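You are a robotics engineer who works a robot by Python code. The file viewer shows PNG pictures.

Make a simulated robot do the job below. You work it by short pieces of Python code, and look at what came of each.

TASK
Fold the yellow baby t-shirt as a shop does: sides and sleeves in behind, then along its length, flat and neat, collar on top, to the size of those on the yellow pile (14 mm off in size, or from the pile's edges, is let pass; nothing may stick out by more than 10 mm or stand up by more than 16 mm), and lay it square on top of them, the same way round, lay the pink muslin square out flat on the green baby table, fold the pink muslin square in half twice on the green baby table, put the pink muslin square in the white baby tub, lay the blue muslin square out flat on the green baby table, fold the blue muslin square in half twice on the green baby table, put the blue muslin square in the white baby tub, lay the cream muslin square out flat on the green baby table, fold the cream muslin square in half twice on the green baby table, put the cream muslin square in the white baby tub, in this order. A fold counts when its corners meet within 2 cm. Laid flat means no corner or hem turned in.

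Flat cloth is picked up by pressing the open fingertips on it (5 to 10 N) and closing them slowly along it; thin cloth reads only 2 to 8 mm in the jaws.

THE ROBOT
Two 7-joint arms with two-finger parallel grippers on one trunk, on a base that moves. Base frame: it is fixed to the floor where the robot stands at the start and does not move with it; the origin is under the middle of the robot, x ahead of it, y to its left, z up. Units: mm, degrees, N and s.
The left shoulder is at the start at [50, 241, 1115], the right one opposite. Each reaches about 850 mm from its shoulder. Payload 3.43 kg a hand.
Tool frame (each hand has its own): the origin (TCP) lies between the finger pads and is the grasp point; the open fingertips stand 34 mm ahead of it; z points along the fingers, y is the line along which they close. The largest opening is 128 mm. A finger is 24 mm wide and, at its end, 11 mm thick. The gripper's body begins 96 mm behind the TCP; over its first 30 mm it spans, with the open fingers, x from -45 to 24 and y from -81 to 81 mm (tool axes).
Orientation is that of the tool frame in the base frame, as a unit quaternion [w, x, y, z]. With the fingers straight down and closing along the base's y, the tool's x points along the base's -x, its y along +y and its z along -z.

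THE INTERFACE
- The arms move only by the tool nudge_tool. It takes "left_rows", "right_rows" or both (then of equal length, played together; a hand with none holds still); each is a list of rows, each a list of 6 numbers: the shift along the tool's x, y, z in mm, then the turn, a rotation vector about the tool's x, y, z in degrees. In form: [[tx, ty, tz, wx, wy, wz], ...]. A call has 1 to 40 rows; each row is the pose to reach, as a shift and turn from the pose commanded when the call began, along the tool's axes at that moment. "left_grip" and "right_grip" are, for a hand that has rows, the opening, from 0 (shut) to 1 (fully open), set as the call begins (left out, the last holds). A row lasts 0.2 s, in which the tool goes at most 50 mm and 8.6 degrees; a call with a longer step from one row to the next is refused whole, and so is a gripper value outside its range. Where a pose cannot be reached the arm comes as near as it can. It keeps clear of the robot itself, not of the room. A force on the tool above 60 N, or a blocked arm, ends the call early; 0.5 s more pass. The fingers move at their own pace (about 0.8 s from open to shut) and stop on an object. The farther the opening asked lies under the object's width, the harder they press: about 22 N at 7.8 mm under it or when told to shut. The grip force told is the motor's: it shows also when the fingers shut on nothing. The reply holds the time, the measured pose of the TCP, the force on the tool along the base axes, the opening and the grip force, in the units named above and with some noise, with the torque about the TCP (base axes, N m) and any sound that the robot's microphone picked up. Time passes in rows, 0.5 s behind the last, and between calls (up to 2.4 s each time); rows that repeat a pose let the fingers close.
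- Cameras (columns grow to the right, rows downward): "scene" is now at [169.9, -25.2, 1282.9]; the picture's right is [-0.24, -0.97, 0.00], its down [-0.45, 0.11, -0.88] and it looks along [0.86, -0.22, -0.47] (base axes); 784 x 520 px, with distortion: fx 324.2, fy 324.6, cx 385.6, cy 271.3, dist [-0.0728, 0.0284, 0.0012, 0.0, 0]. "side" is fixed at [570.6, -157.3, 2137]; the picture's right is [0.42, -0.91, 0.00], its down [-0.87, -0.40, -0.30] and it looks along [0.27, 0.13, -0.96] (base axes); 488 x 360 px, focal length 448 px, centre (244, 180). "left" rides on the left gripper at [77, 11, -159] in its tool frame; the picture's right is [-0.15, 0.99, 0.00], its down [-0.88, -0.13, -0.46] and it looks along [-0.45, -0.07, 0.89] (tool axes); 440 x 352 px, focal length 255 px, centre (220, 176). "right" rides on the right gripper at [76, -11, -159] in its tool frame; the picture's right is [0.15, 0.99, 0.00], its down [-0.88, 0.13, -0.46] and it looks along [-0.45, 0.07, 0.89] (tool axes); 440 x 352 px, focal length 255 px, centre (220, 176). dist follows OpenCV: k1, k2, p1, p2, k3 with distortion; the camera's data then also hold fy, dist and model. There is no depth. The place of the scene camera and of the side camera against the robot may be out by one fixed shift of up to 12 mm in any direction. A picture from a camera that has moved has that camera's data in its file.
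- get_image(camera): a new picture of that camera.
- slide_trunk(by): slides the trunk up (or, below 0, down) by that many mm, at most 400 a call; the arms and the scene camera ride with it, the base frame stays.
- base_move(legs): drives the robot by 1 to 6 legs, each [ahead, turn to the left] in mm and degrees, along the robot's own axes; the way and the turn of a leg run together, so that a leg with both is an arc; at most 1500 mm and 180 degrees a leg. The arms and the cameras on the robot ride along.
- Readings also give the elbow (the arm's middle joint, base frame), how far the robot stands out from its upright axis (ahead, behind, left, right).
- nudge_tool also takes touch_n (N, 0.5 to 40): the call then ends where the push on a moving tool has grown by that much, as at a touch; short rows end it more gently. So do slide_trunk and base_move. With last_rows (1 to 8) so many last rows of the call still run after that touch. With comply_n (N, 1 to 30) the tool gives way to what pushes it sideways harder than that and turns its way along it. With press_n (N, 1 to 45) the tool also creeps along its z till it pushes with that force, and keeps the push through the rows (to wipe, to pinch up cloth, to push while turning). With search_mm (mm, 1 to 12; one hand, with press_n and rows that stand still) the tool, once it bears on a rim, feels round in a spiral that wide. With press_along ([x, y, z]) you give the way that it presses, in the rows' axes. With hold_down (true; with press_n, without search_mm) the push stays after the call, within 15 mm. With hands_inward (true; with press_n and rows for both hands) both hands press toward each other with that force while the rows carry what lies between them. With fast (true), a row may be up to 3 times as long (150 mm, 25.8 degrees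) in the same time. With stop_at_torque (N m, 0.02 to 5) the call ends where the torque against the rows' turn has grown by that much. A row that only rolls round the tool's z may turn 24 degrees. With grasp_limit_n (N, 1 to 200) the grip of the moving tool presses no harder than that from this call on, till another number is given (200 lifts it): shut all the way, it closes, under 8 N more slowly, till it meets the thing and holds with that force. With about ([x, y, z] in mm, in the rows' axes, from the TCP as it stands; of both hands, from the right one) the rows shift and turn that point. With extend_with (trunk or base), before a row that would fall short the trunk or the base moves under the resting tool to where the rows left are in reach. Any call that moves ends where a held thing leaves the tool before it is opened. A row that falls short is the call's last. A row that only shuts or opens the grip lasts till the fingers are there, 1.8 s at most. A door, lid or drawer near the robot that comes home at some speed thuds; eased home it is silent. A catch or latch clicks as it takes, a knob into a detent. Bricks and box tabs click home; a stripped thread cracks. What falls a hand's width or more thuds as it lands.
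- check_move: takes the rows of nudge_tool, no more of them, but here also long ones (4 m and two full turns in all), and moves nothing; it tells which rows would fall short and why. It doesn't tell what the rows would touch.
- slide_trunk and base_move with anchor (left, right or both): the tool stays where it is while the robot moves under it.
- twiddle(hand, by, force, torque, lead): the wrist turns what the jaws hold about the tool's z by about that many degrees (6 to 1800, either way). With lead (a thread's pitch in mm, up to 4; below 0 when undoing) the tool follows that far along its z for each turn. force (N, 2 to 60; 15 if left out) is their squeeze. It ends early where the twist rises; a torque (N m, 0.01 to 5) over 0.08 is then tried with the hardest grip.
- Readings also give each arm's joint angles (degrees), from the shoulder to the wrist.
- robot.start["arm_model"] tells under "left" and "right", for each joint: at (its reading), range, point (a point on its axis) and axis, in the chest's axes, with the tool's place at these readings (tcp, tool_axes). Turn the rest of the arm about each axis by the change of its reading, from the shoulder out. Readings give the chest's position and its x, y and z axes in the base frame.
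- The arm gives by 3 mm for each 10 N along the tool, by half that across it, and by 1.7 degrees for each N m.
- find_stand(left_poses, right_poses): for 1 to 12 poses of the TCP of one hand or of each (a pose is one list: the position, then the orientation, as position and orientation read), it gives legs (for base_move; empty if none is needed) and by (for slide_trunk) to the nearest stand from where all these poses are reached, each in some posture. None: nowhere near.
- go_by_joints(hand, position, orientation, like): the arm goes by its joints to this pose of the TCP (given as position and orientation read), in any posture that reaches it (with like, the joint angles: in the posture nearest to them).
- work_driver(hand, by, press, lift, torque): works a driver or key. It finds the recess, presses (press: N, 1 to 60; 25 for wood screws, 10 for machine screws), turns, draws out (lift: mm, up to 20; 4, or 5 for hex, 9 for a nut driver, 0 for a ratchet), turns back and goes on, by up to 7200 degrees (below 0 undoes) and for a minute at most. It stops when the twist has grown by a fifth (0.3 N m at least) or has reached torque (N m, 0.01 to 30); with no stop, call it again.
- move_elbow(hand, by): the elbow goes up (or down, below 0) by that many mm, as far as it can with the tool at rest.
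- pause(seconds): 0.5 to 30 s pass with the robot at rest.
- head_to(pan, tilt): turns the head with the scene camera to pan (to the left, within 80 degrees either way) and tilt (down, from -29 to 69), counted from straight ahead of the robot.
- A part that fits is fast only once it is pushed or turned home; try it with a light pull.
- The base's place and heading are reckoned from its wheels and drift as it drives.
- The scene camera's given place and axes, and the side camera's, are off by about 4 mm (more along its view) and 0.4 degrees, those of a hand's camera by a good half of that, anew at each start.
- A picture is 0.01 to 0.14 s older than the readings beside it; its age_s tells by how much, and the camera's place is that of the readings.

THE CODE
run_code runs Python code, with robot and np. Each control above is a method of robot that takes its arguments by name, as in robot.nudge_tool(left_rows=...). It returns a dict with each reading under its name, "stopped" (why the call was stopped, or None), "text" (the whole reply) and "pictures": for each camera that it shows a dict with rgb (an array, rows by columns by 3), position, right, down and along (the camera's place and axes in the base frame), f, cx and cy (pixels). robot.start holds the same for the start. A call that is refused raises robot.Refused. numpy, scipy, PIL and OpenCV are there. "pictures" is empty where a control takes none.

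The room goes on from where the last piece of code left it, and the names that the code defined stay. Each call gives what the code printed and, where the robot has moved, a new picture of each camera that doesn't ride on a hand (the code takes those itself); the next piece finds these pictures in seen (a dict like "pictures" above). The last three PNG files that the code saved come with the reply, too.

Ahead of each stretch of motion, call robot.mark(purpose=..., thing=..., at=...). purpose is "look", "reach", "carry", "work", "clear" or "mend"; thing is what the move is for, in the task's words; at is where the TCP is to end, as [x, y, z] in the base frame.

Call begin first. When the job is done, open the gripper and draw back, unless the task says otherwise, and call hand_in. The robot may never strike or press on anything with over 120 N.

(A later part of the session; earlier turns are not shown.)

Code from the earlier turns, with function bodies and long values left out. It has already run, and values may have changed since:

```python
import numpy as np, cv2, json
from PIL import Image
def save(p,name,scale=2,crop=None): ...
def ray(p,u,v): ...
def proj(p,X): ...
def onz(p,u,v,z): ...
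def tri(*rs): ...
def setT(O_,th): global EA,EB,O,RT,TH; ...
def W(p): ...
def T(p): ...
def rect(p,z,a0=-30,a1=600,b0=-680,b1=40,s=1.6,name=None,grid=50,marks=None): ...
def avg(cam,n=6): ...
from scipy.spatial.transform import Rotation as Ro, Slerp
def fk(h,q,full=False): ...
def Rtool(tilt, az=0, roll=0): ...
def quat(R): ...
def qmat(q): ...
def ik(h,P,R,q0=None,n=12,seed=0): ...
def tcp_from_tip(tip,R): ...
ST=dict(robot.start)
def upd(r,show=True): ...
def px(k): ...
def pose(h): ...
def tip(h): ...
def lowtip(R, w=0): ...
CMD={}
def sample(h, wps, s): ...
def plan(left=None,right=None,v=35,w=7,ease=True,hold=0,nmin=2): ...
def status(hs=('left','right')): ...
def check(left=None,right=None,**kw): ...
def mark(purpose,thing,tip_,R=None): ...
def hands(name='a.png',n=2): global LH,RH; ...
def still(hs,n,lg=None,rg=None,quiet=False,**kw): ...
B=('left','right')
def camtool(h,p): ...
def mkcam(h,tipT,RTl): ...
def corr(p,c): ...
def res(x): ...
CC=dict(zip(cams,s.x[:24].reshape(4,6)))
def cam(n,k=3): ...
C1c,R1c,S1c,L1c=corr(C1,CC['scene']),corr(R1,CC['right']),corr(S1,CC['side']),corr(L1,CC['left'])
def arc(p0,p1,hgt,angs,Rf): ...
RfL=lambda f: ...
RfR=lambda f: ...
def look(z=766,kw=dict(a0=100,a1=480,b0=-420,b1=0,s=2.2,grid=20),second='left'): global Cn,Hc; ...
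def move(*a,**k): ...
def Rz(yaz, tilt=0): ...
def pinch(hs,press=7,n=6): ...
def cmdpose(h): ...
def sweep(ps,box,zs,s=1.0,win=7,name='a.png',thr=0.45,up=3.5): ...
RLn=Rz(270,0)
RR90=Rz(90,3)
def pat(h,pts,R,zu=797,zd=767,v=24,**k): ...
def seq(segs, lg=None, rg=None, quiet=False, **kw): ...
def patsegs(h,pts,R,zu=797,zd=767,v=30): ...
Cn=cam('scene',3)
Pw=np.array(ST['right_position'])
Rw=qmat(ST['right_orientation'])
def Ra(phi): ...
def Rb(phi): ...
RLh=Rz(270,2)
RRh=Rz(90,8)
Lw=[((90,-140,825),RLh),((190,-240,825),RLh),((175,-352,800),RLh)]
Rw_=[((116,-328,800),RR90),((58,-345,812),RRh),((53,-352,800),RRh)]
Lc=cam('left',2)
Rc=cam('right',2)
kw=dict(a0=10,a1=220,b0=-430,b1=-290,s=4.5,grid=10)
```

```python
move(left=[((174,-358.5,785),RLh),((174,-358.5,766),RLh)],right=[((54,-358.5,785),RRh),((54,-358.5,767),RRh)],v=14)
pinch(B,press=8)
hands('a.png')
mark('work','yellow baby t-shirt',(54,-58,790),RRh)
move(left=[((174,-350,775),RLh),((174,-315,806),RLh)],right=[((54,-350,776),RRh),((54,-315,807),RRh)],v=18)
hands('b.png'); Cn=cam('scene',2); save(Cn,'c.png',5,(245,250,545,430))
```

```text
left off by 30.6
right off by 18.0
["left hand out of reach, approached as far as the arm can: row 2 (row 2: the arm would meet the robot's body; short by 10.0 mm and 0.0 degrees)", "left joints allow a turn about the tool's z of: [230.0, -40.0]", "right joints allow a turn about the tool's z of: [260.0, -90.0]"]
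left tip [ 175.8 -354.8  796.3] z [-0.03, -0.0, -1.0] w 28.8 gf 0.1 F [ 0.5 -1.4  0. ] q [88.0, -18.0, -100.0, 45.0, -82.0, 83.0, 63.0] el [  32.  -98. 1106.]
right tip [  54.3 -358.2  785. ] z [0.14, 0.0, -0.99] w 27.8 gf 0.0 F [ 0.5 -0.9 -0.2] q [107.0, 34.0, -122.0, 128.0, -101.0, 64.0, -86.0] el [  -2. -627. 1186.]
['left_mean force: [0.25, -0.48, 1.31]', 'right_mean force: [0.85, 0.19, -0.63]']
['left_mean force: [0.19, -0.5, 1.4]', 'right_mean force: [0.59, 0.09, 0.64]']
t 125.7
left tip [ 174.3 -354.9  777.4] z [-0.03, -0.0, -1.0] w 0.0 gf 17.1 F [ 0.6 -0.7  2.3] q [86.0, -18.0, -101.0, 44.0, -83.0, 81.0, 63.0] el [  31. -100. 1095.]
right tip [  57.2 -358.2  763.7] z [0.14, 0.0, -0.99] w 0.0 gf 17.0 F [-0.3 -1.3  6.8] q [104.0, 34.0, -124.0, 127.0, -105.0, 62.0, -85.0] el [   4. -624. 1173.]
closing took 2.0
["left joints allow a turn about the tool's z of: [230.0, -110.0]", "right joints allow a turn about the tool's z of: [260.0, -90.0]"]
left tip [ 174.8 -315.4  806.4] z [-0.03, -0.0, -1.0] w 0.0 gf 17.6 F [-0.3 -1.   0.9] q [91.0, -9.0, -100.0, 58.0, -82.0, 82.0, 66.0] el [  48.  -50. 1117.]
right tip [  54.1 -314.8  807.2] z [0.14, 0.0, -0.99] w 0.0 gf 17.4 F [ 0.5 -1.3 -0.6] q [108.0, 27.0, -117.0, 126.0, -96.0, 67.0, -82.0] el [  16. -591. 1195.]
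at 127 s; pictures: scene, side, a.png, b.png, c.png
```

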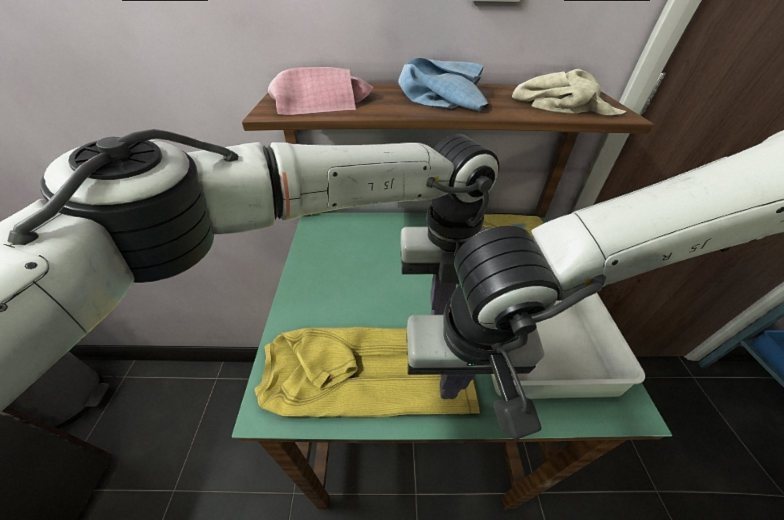

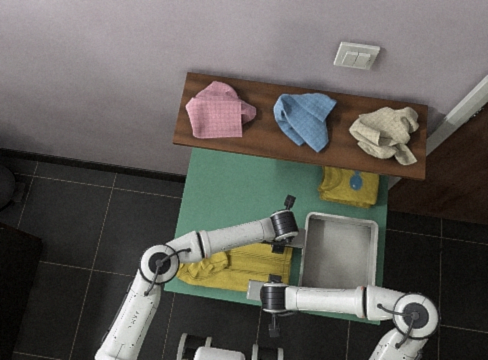

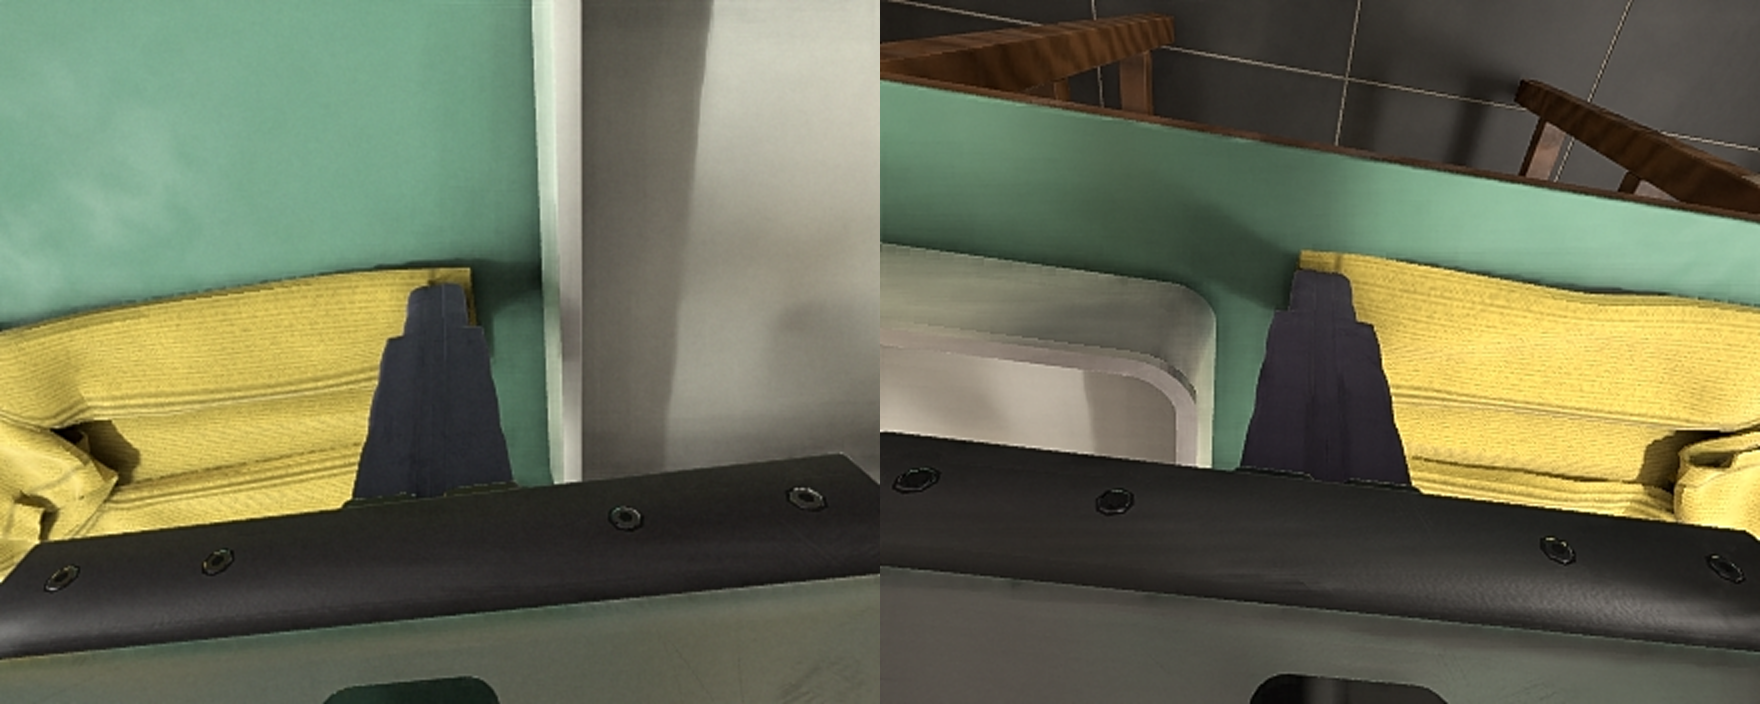

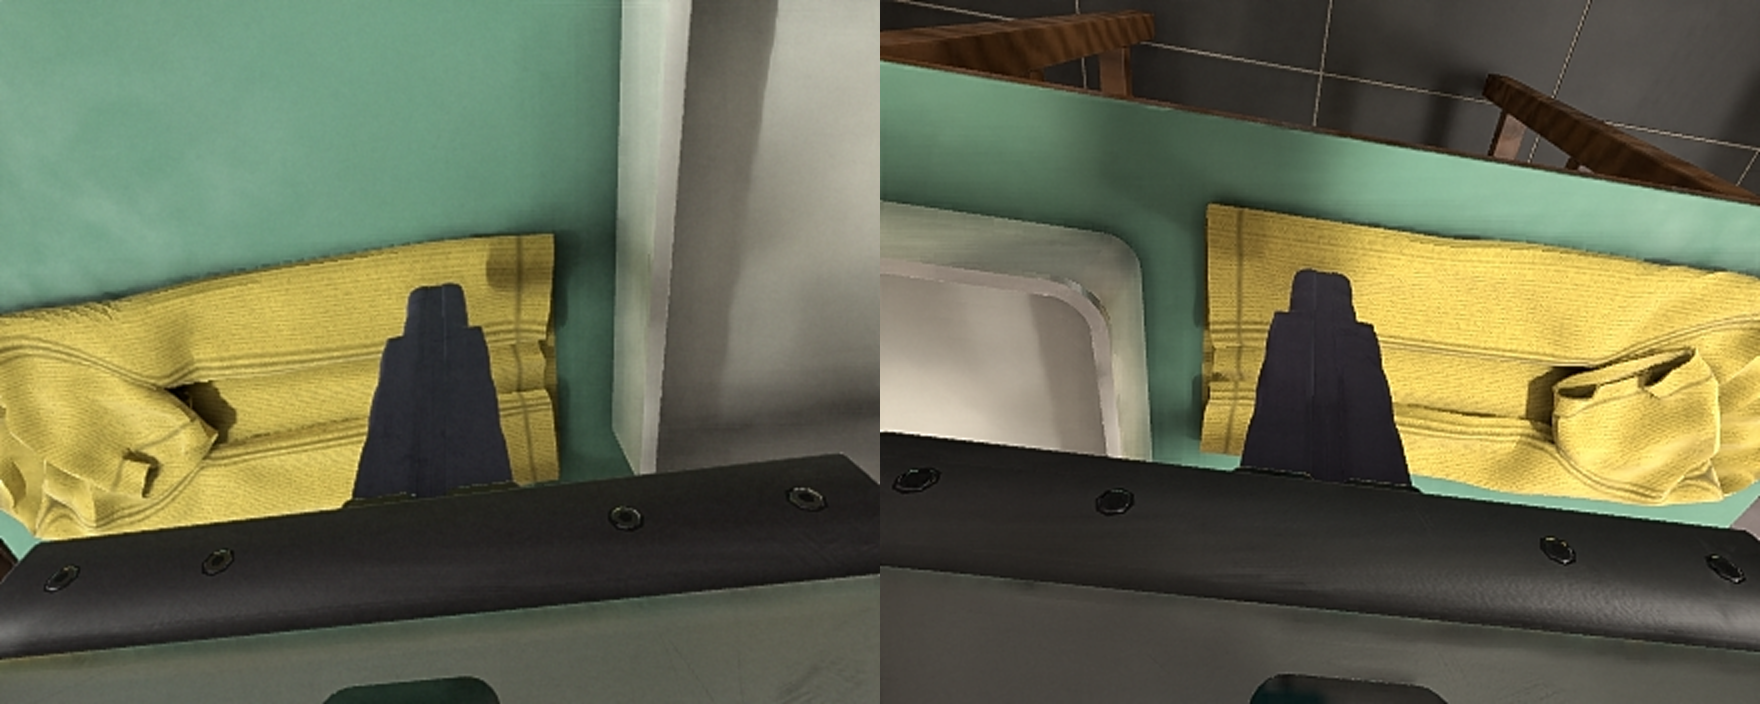

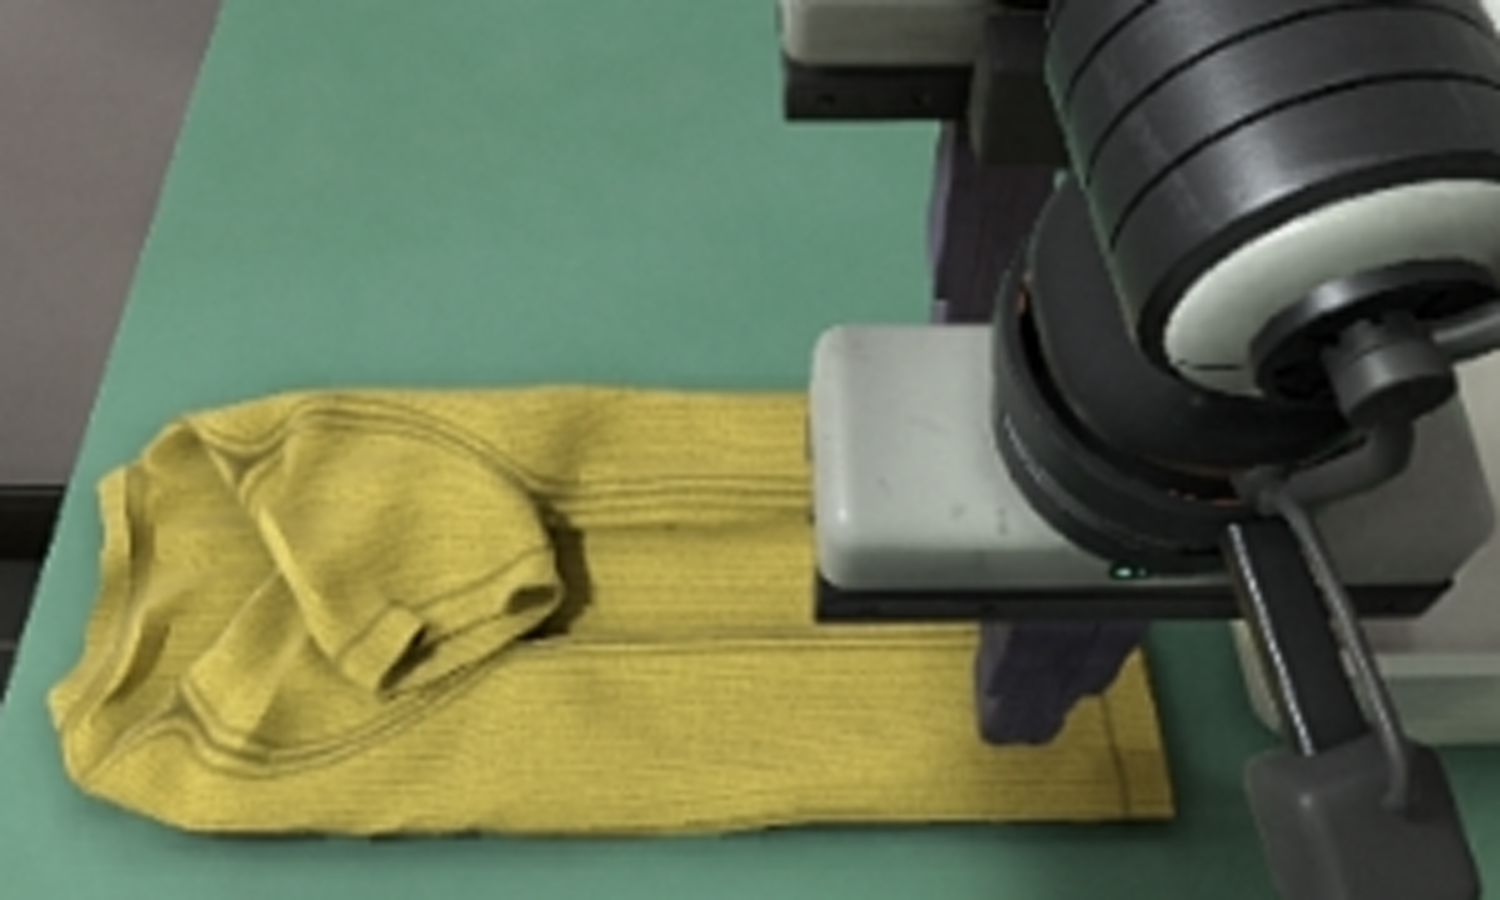

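```python
class Short(Exception): pass
def ok(r):
    if r['stopped'] or 'out of reach' in r['text'] or 'fall short' in r['text']: raise Short(r['text'].split('\n')[-1])
    return r
for tl,tr,ph in [(-5,15,0),(-8,18,0),(-8,18,-2),(-11,21,0)]:
    RLh=Ra(ph)@Rz(270,tl); RRh=Rz(90,tr)
    print(tl,tr,ph,end=' ')
    check(left=[((174,-355,800),RLh),((174,-358.5,785),RLh),((174,-358.5,762),RLh)],right=[((56,-355,800),RRh),((56,-358.5,785),RRh),((56,-358.5,763),RRh)],v=14)
```

```text
-5 15 0 8 rows: every row is in reach
-8 18 0 8 rows: every row is in reach
-8 18 -2 8 rows: every row is in reach
-11 21 0 8 rows: every row is in reach
at 127 s; pictures: scene, side
```

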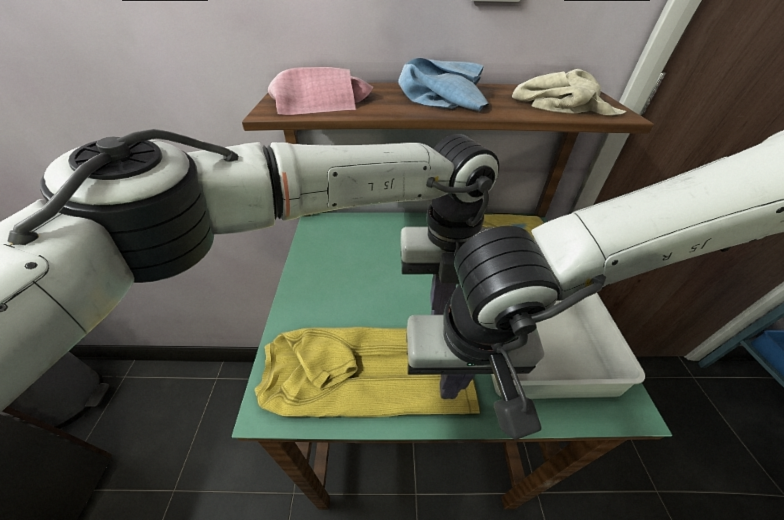

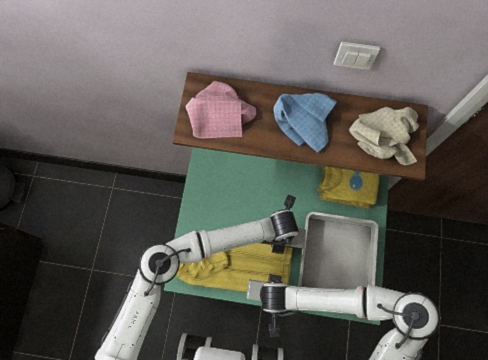

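```python
RLh=Rz(270,-6); RRh=Rz(90,15)
mark('mend','yellow baby t-shirt',(56,-358.5,765),RRh)
ok(move(left=[((175,-353,800),RLh),((175,-358.5,785),RLh),((175,-358.5,766.5),RLh)],right=[((56,-353,801),RRh),((56,-358.5,786),RRh),((56,-358.5,768),RRh)],lg=28,rg=28,v=16))
pinch(B,press=8)
hands('a.png')
```

```text
["left joints allow a turn about the tool's z of: [240.0, -100.0]", "right joints allow a turn about the tool's z of: [280.0, -110.0]"]
left tip [ 175.2 -358.5  766. ] z [0.11, -0.0, -0.99] w 28.0 gf 0.1 F [-1.2 -1.9  1.4] q [88.0, -16.0, -105.0, 56.0, -90.0, 75.0, 73.0] el [  37.  -86. 1100.]
right tip [  56.1 -358.4  768.2] z [0.26, -0.0, -0.97] w 28.0 gf 0.1 F [ 0.5 -0.   0.6] q [105.0, 33.0, -125.0, 133.0, -116.0, 65.0, -74.0] el [   5. -621. 1173.]
['left_mean force: [-0.06, -1.89, 3.46]', 'right_mean force: [0.45, -1.11, 3.23]']
['left_mean force: [-2.68, 2.54, 7.67]', 'right_mean force: [0.37, 0.82, 8.0]']
t 132.0
left tip [ 175.8 -356.6  764.8] z [0.11, 0.01, -0.99] w 2.8 gf 22.0 F [-1.5  2.7  6.1] q [88.0, -16.0, -105.0, 56.0, -90.0, 76.0, 73.0] el [  36.  -88. 1099.]
right tip [  57.9 -355.9  764.7] z [0.26, 0.01, -0.96] w 2.8 gf 22.3 F [-1.3  0.4 11.6] q [104.0, 33.0, -126.0, 132.0, -117.0, 64.0, -74.0] el [   6. -621. 1170.]
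closing took 2.0999999999999943
at 132 s; pictures: scene, side, a.png
```

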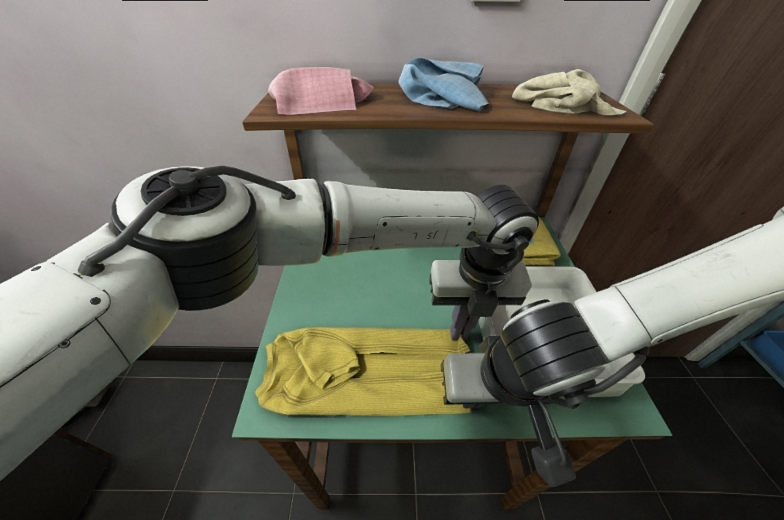

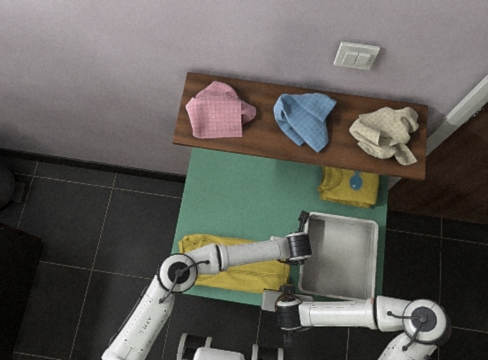

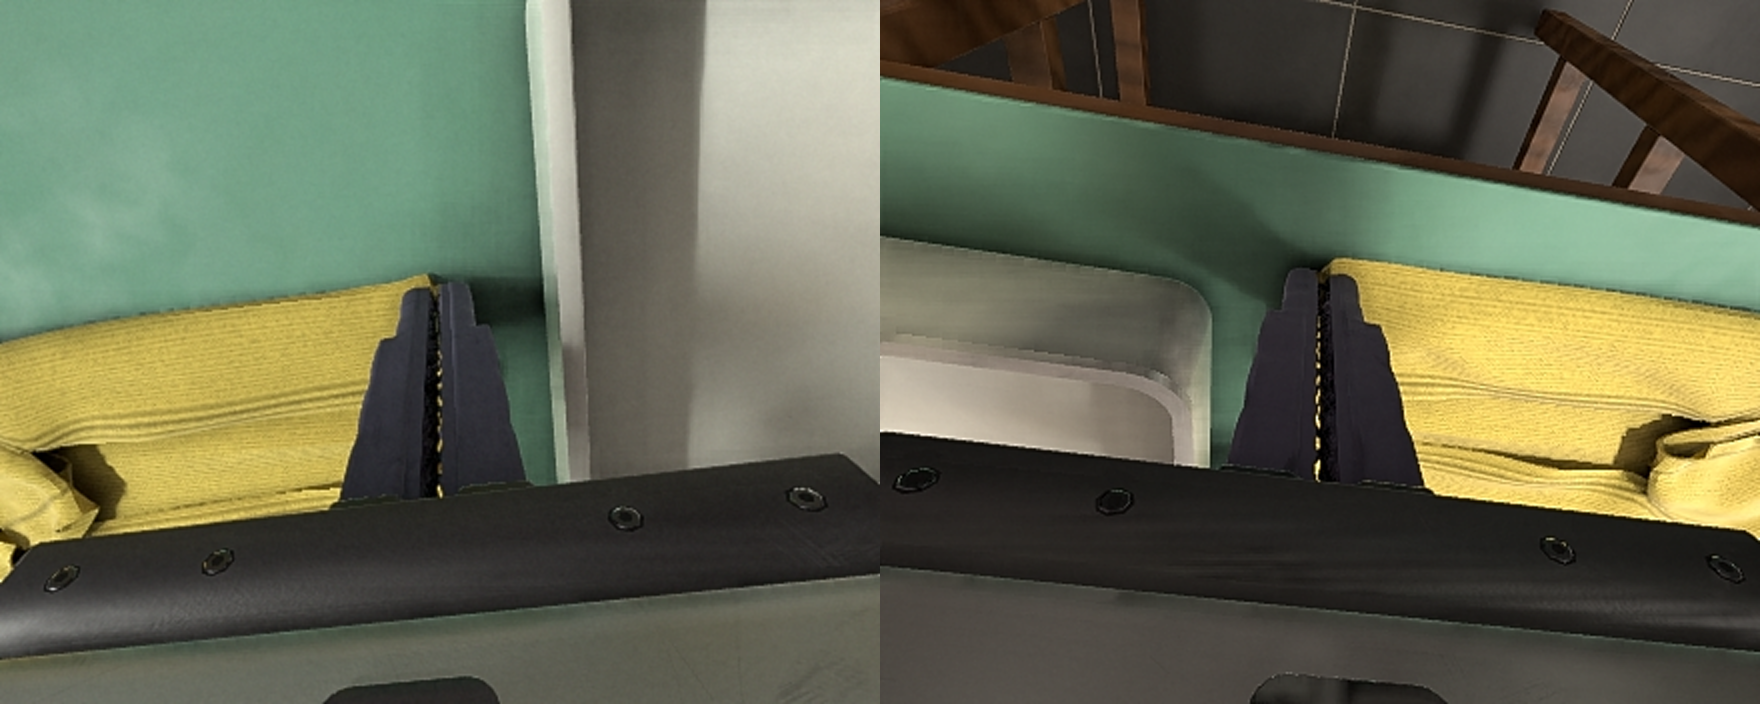

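```python
path=[(-348,775,0),(-275,842,0),(-205,902,0),(-150,872,-4),(-95,822,-8)]
Lw=[((176.5,b,z),Ra(ph)@RLh) for b,z,ph in path]; Rw_=[((56,b,z+1),Ra(ph)@RRh) for b,z,ph in path]
check(left=Lw,right=Rw_,v=24)
mark('work','yellow baby t-shirt',(56,-60,792),RRh)
ok(move(left=Lw,right=Rw_,v=24))
hands('b.png'); Cn=cam('scene',2); Sn=cam('side',4)
kw=dict(a0=-10,a1=240,b0=-280,b1=20,s=3,grid=20)
Image.fromarray(np.hstack([rect(p,770,**kw) for p in (Cn,Sn)])).save('a.png')
```

```text
17 rows: every row is in reach
left off by 4.3
["left joints allow a turn about the tool's z of: [230.0, -110.0]", "right joints allow a turn about the tool's z of: [200.0, -40.0]"]
left tip [176.6 -96.1 817.8] z [0.1, -0.14, -0.98] w 2.8 gf 22.4 F [-0.4 -1.   0.4] q [95.0, 39.0, -102.0, 103.0, -90.0, 71.0, 64.0] el [  -3.  198. 1132.]
right tip [ 58.5 -96.9 821.4] z [0.25, -0.14, -0.96] w 2.8 gf 21.7 F [ 0.4 -0.  -0.2] q [92.0, -18.0, -98.0, 85.0, -100.0, 93.0, -78.0] el [  32. -354. 1122.]
at 137 s; pictures: scene, side, b.png, a.png
```

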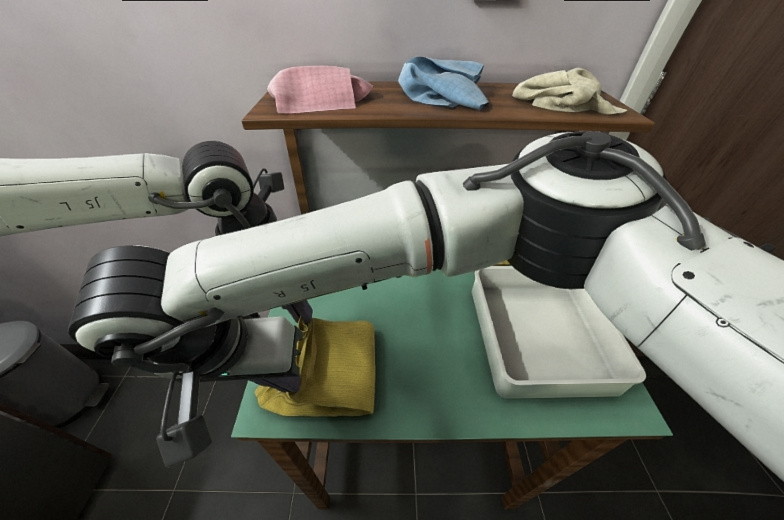

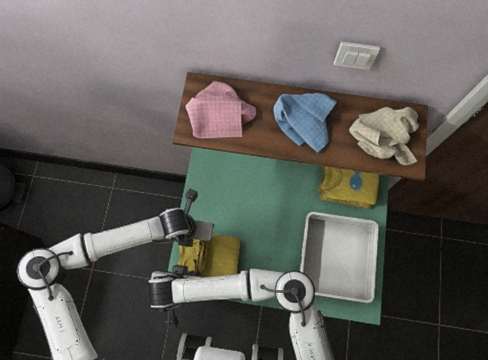

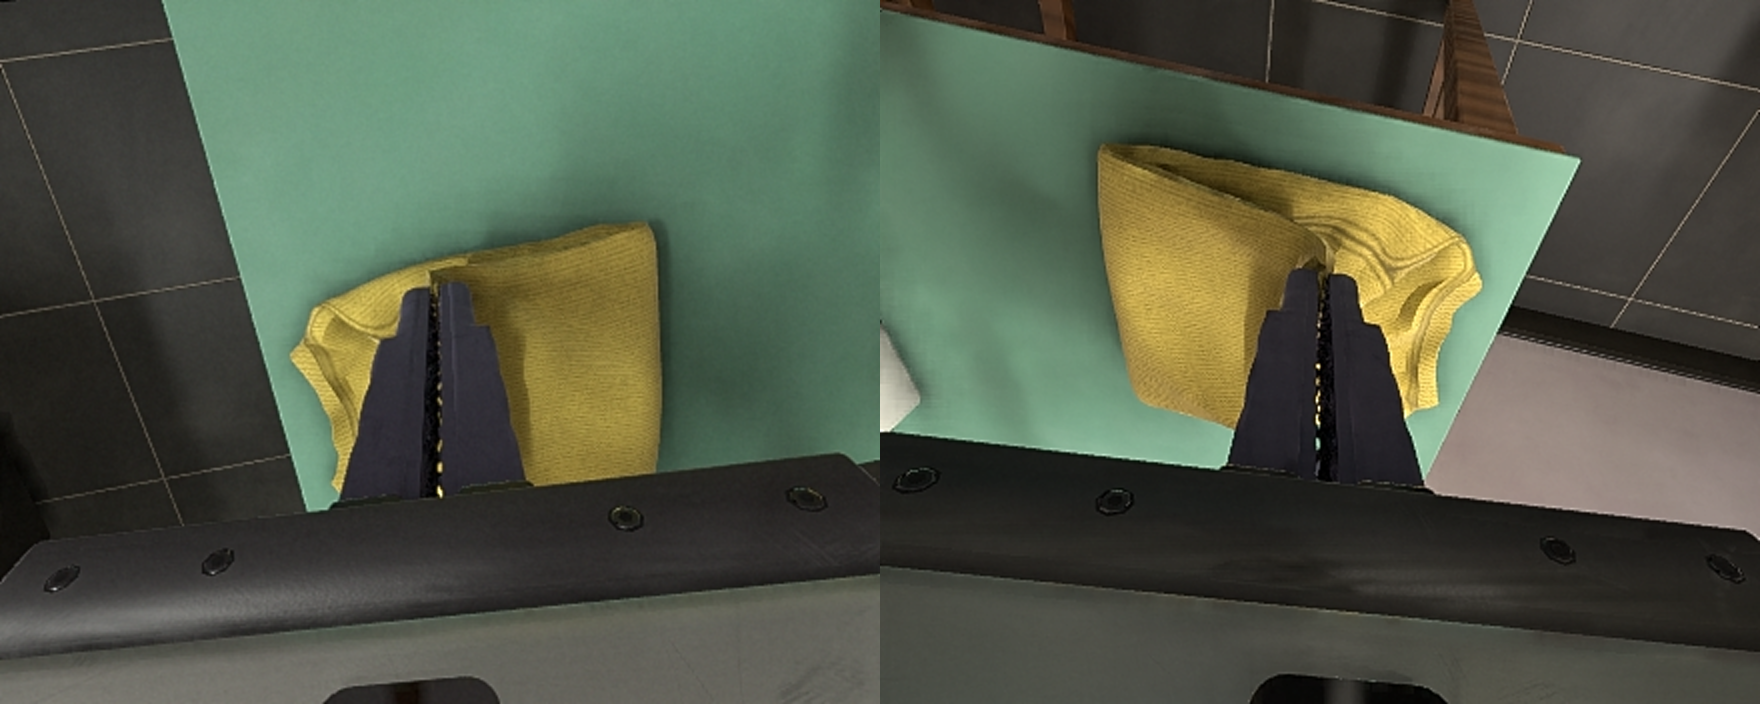

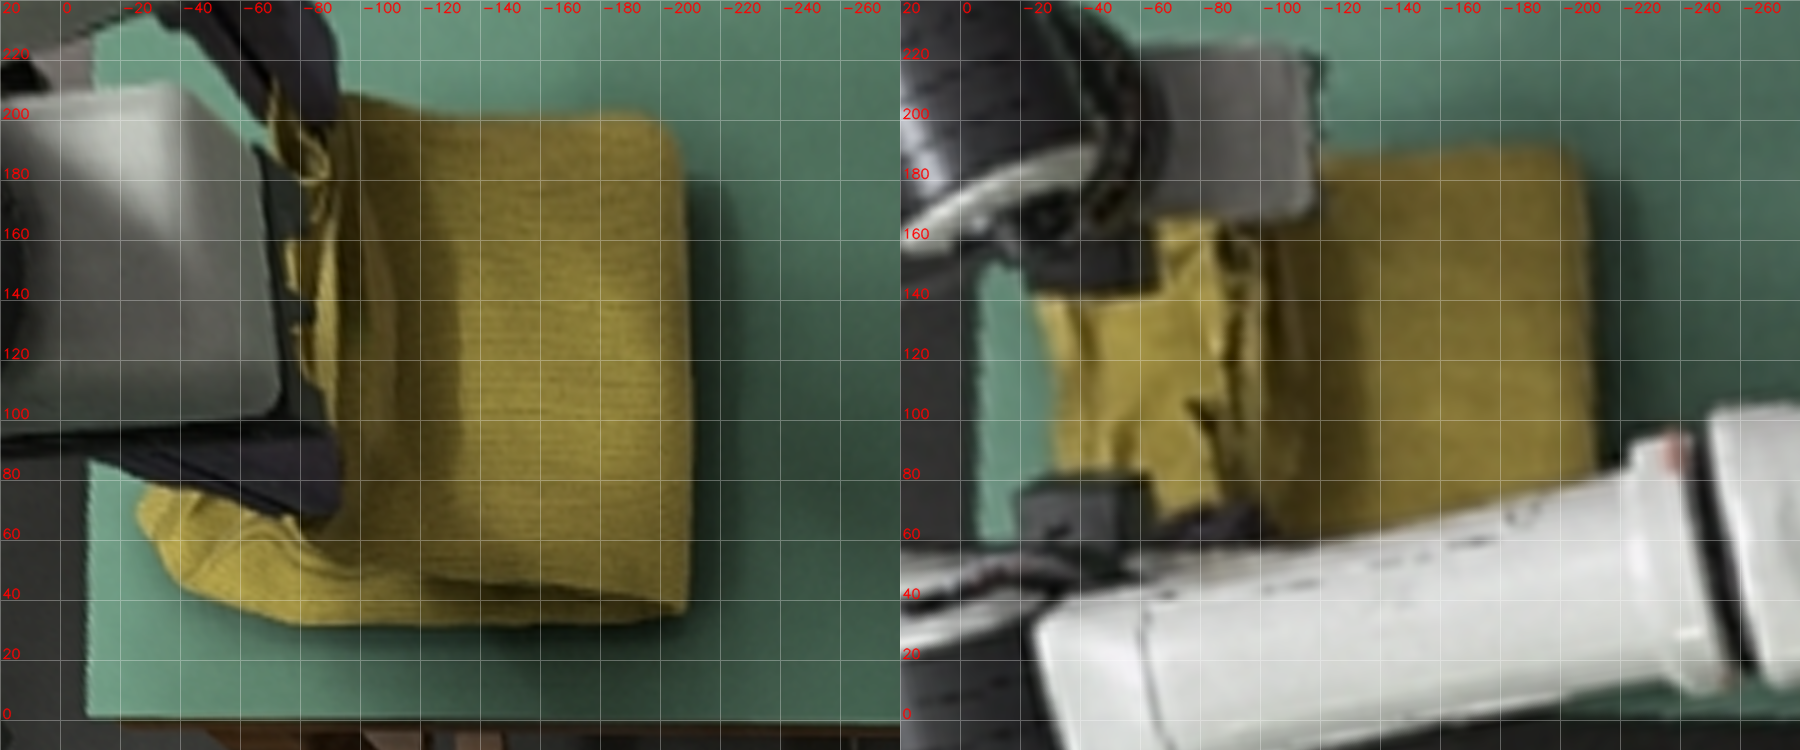

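```python
Lw=[((173,-57,786),Ra(-8)@RLh)]; Rw_=[((53,-57,787),Ra(3)@RRh)]
check(left=Lw,right=Rw_,v=14)
ok(move(left=Lw,right=Rw_,v=14))
hands('b.png'); Cn=cam('scene',2); Sn=cam('side',4)
Image.fromarray(np.hstack([rect(p,775,**kw) for p in (Cn,corr(LH,CC['left']))])).save('a.png')
```

```text
6 rows: every row is in reach
["left joints allow a turn about the tool's z of: [230.0, -110.0]", "right joints allow a turn about the tool's z of: [180.0, -100.0]"]
left tip [173.4 -57.3 785.7] z [0.1, -0.14, -0.98] w 2.8 gf 22.0 F [-0.9 -1.4  2.2] q [91.0, 45.0, -104.0, 104.0, -93.0, 68.0, 60.0] el [ -22.  222. 1117.]
right tip [ 53.  -56.9 786.7] z [0.26, 0.05, -0.97] w 2.8 gf 22.0 F [ 0.6 -1.1 -0.5] q [87.0, -16.0, -100.0, 88.0, -108.0, 82.0, -73.0] el [  35. -362. 1097.]
at 138 s; pictures: scene, side, b.png, a.png
```

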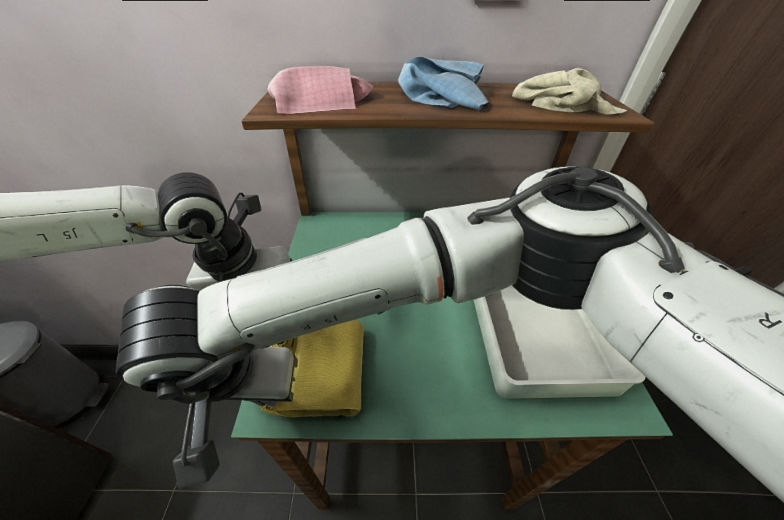

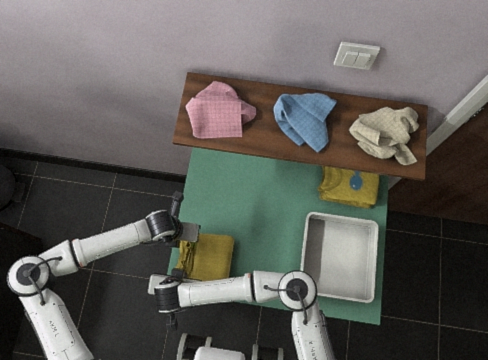

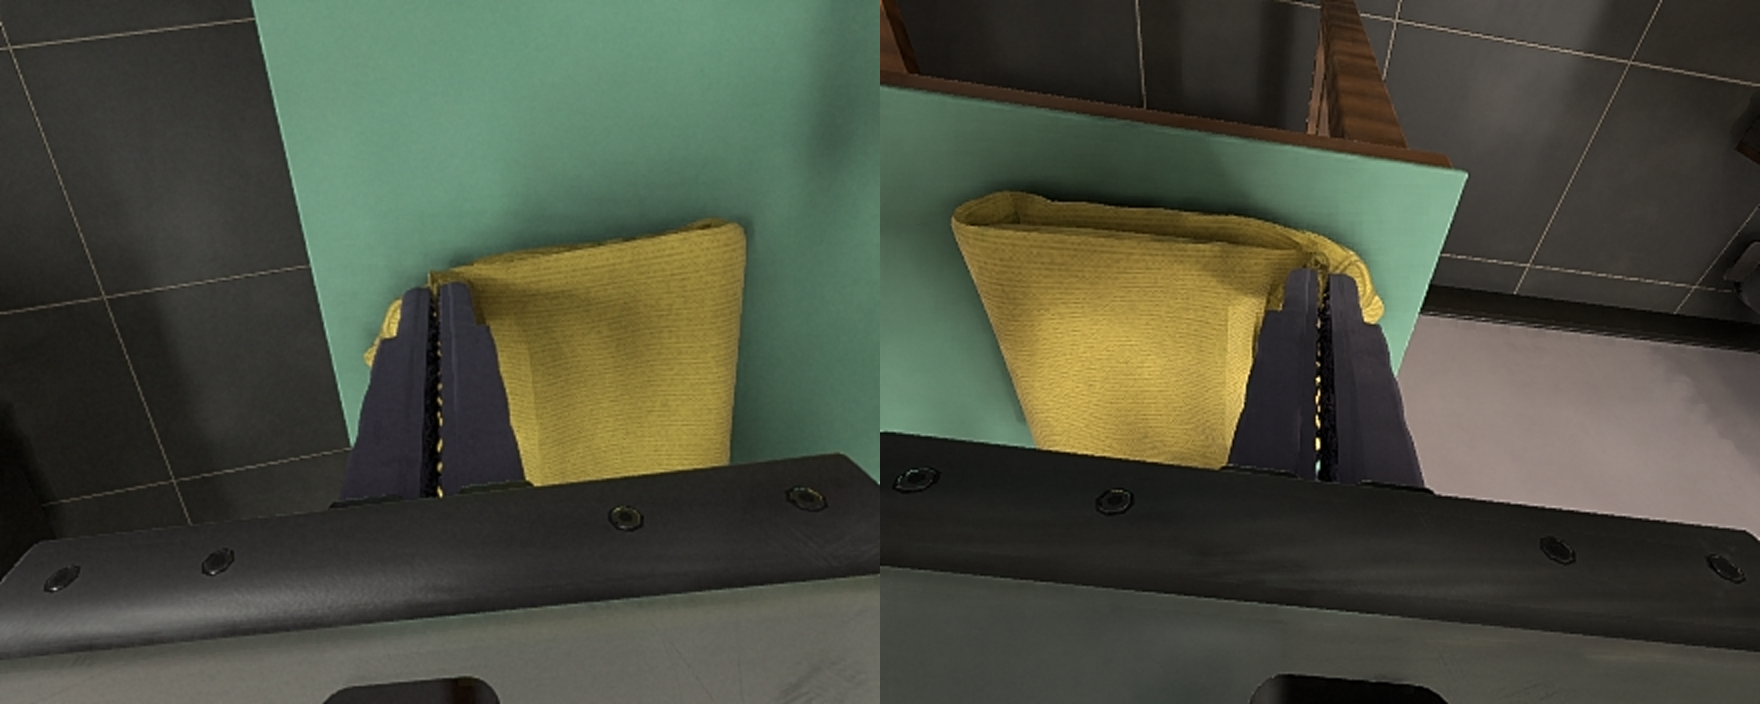

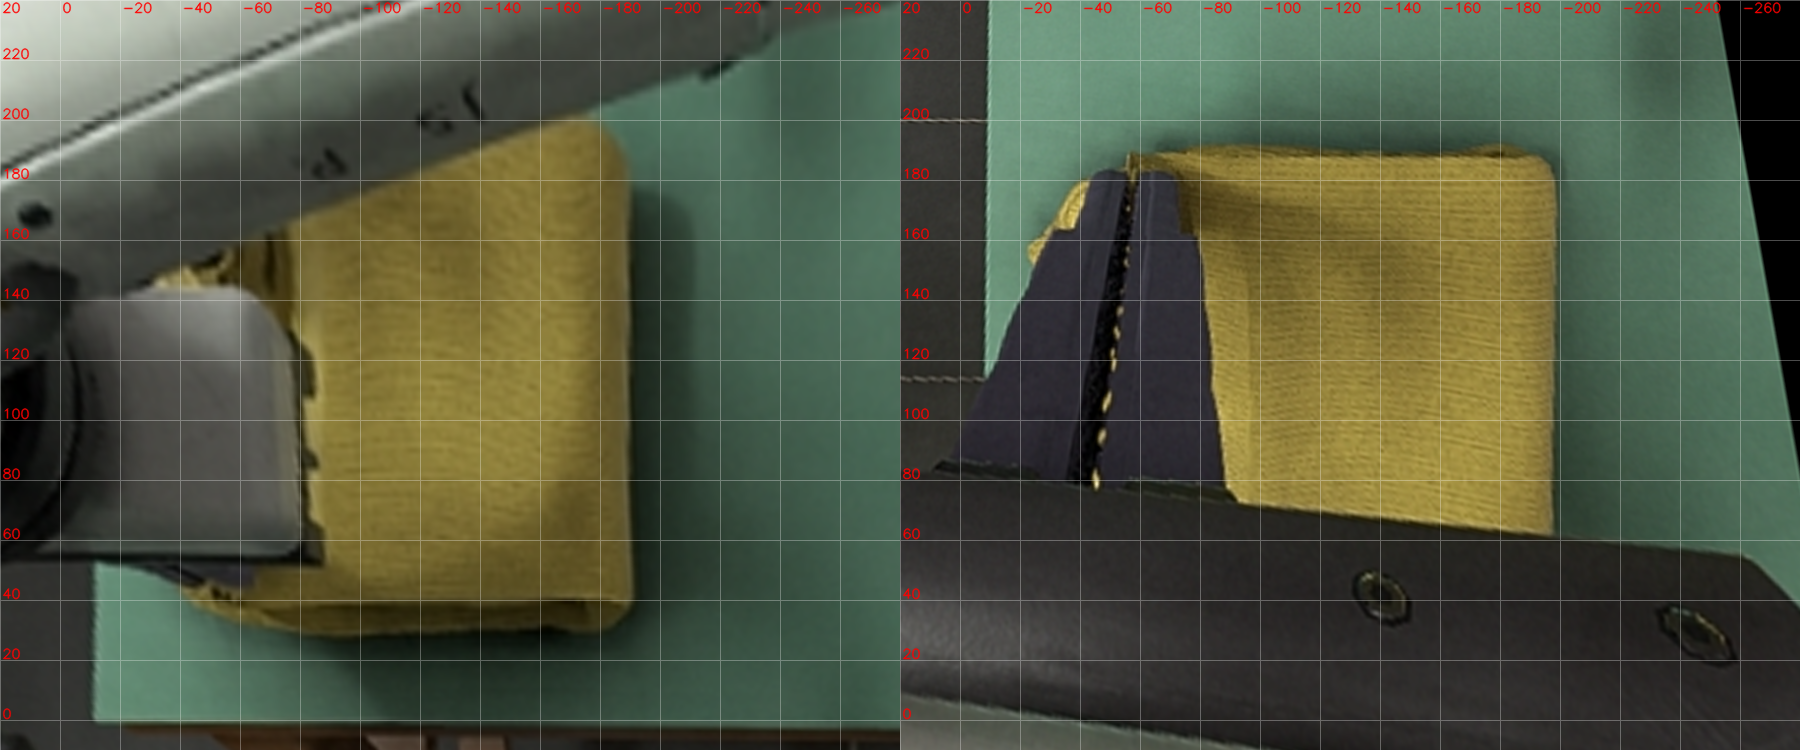

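```python
RLe=Ra(-8)@RLh; RRe=Ra(3)@RRh
ok(move(left=[((173.5,-68,783),RLe)],right=[((53,-68,784),RRe)],v=8))
mark('clear','yellow baby t-shirt',(60,-150,830),RRe)
still(B,2,lg=16,rg=16,quiet=True)
ok(move(left=[((173.5,-54,783),RLe),((173.5,-52,815),RLe),((190,-60,850),Rz(285,-4))],right=[((53,-56,784),RRe),((53,-58,815),RRe),((60,-185,835),Rz(50,8))],v=26))
hands('b.png'); Cn=cam('scene',2); Sn=cam('side',4)
Image.fromarray(np.hstack([rect(p,778,**kw) for p in (Cn,corr(LH,CC['left']))])).save('a.png')
```

```text
["left joints allow a turn about the tool's z of: [230.0, -110.0]", "right joints allow a turn about the tool's z of: [210.0, -100.0]"]
left tip [173.5 -68.6 783.4] z [0.1, -0.14, -0.98] w 2.8 gf 21.5 F [-0.2 -0.4  1.7] q [91.0, 43.0, -103.0, 103.0, -94.0, 67.0, 62.0] el [ -15.  215. 1115.]
right tip [ 52.7 -68.  784. ] z [0.26, 0.05, -0.97] w 2.8 gf 21.9 F [0.6 0.2 0.4] q [87.0, -14.0, -101.0, 90.0, -108.0, 82.0, -72.0] el [  39. -372. 1097.]
['left_mean force: [0.12, -0.34, 1.5]', 'right_mean force: [0.33, 0.35, 0.36]']
["left joints allow a turn about the tool's z of: [240.0, -110.0]", "right joints allow a turn about the tool's z of: [220.0, -130.0]"]
left tip [189.8 -59.8 850.2] z [0.07, 0.02, -1.0] w 15.6 gf 0.1 F [ 0.1 -0.8  0.4] q [99.0, 36.0, -101.0, 97.0, -87.0, 82.0, 76.0] el [   5.  184. 1152.]
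right tip [  59.9 -185.3  834.5] z [0.11, -0.09, -0.99] w 15.6 gf 0.1 F [ 0.9 -0.8  1.1] q [89.0, 2.0, -92.0, 101.0, -97.0, 95.0, -42.0] el [  53. -460. 1111.]
at 143 s; pictures: scene, side, b.png, a.png
```

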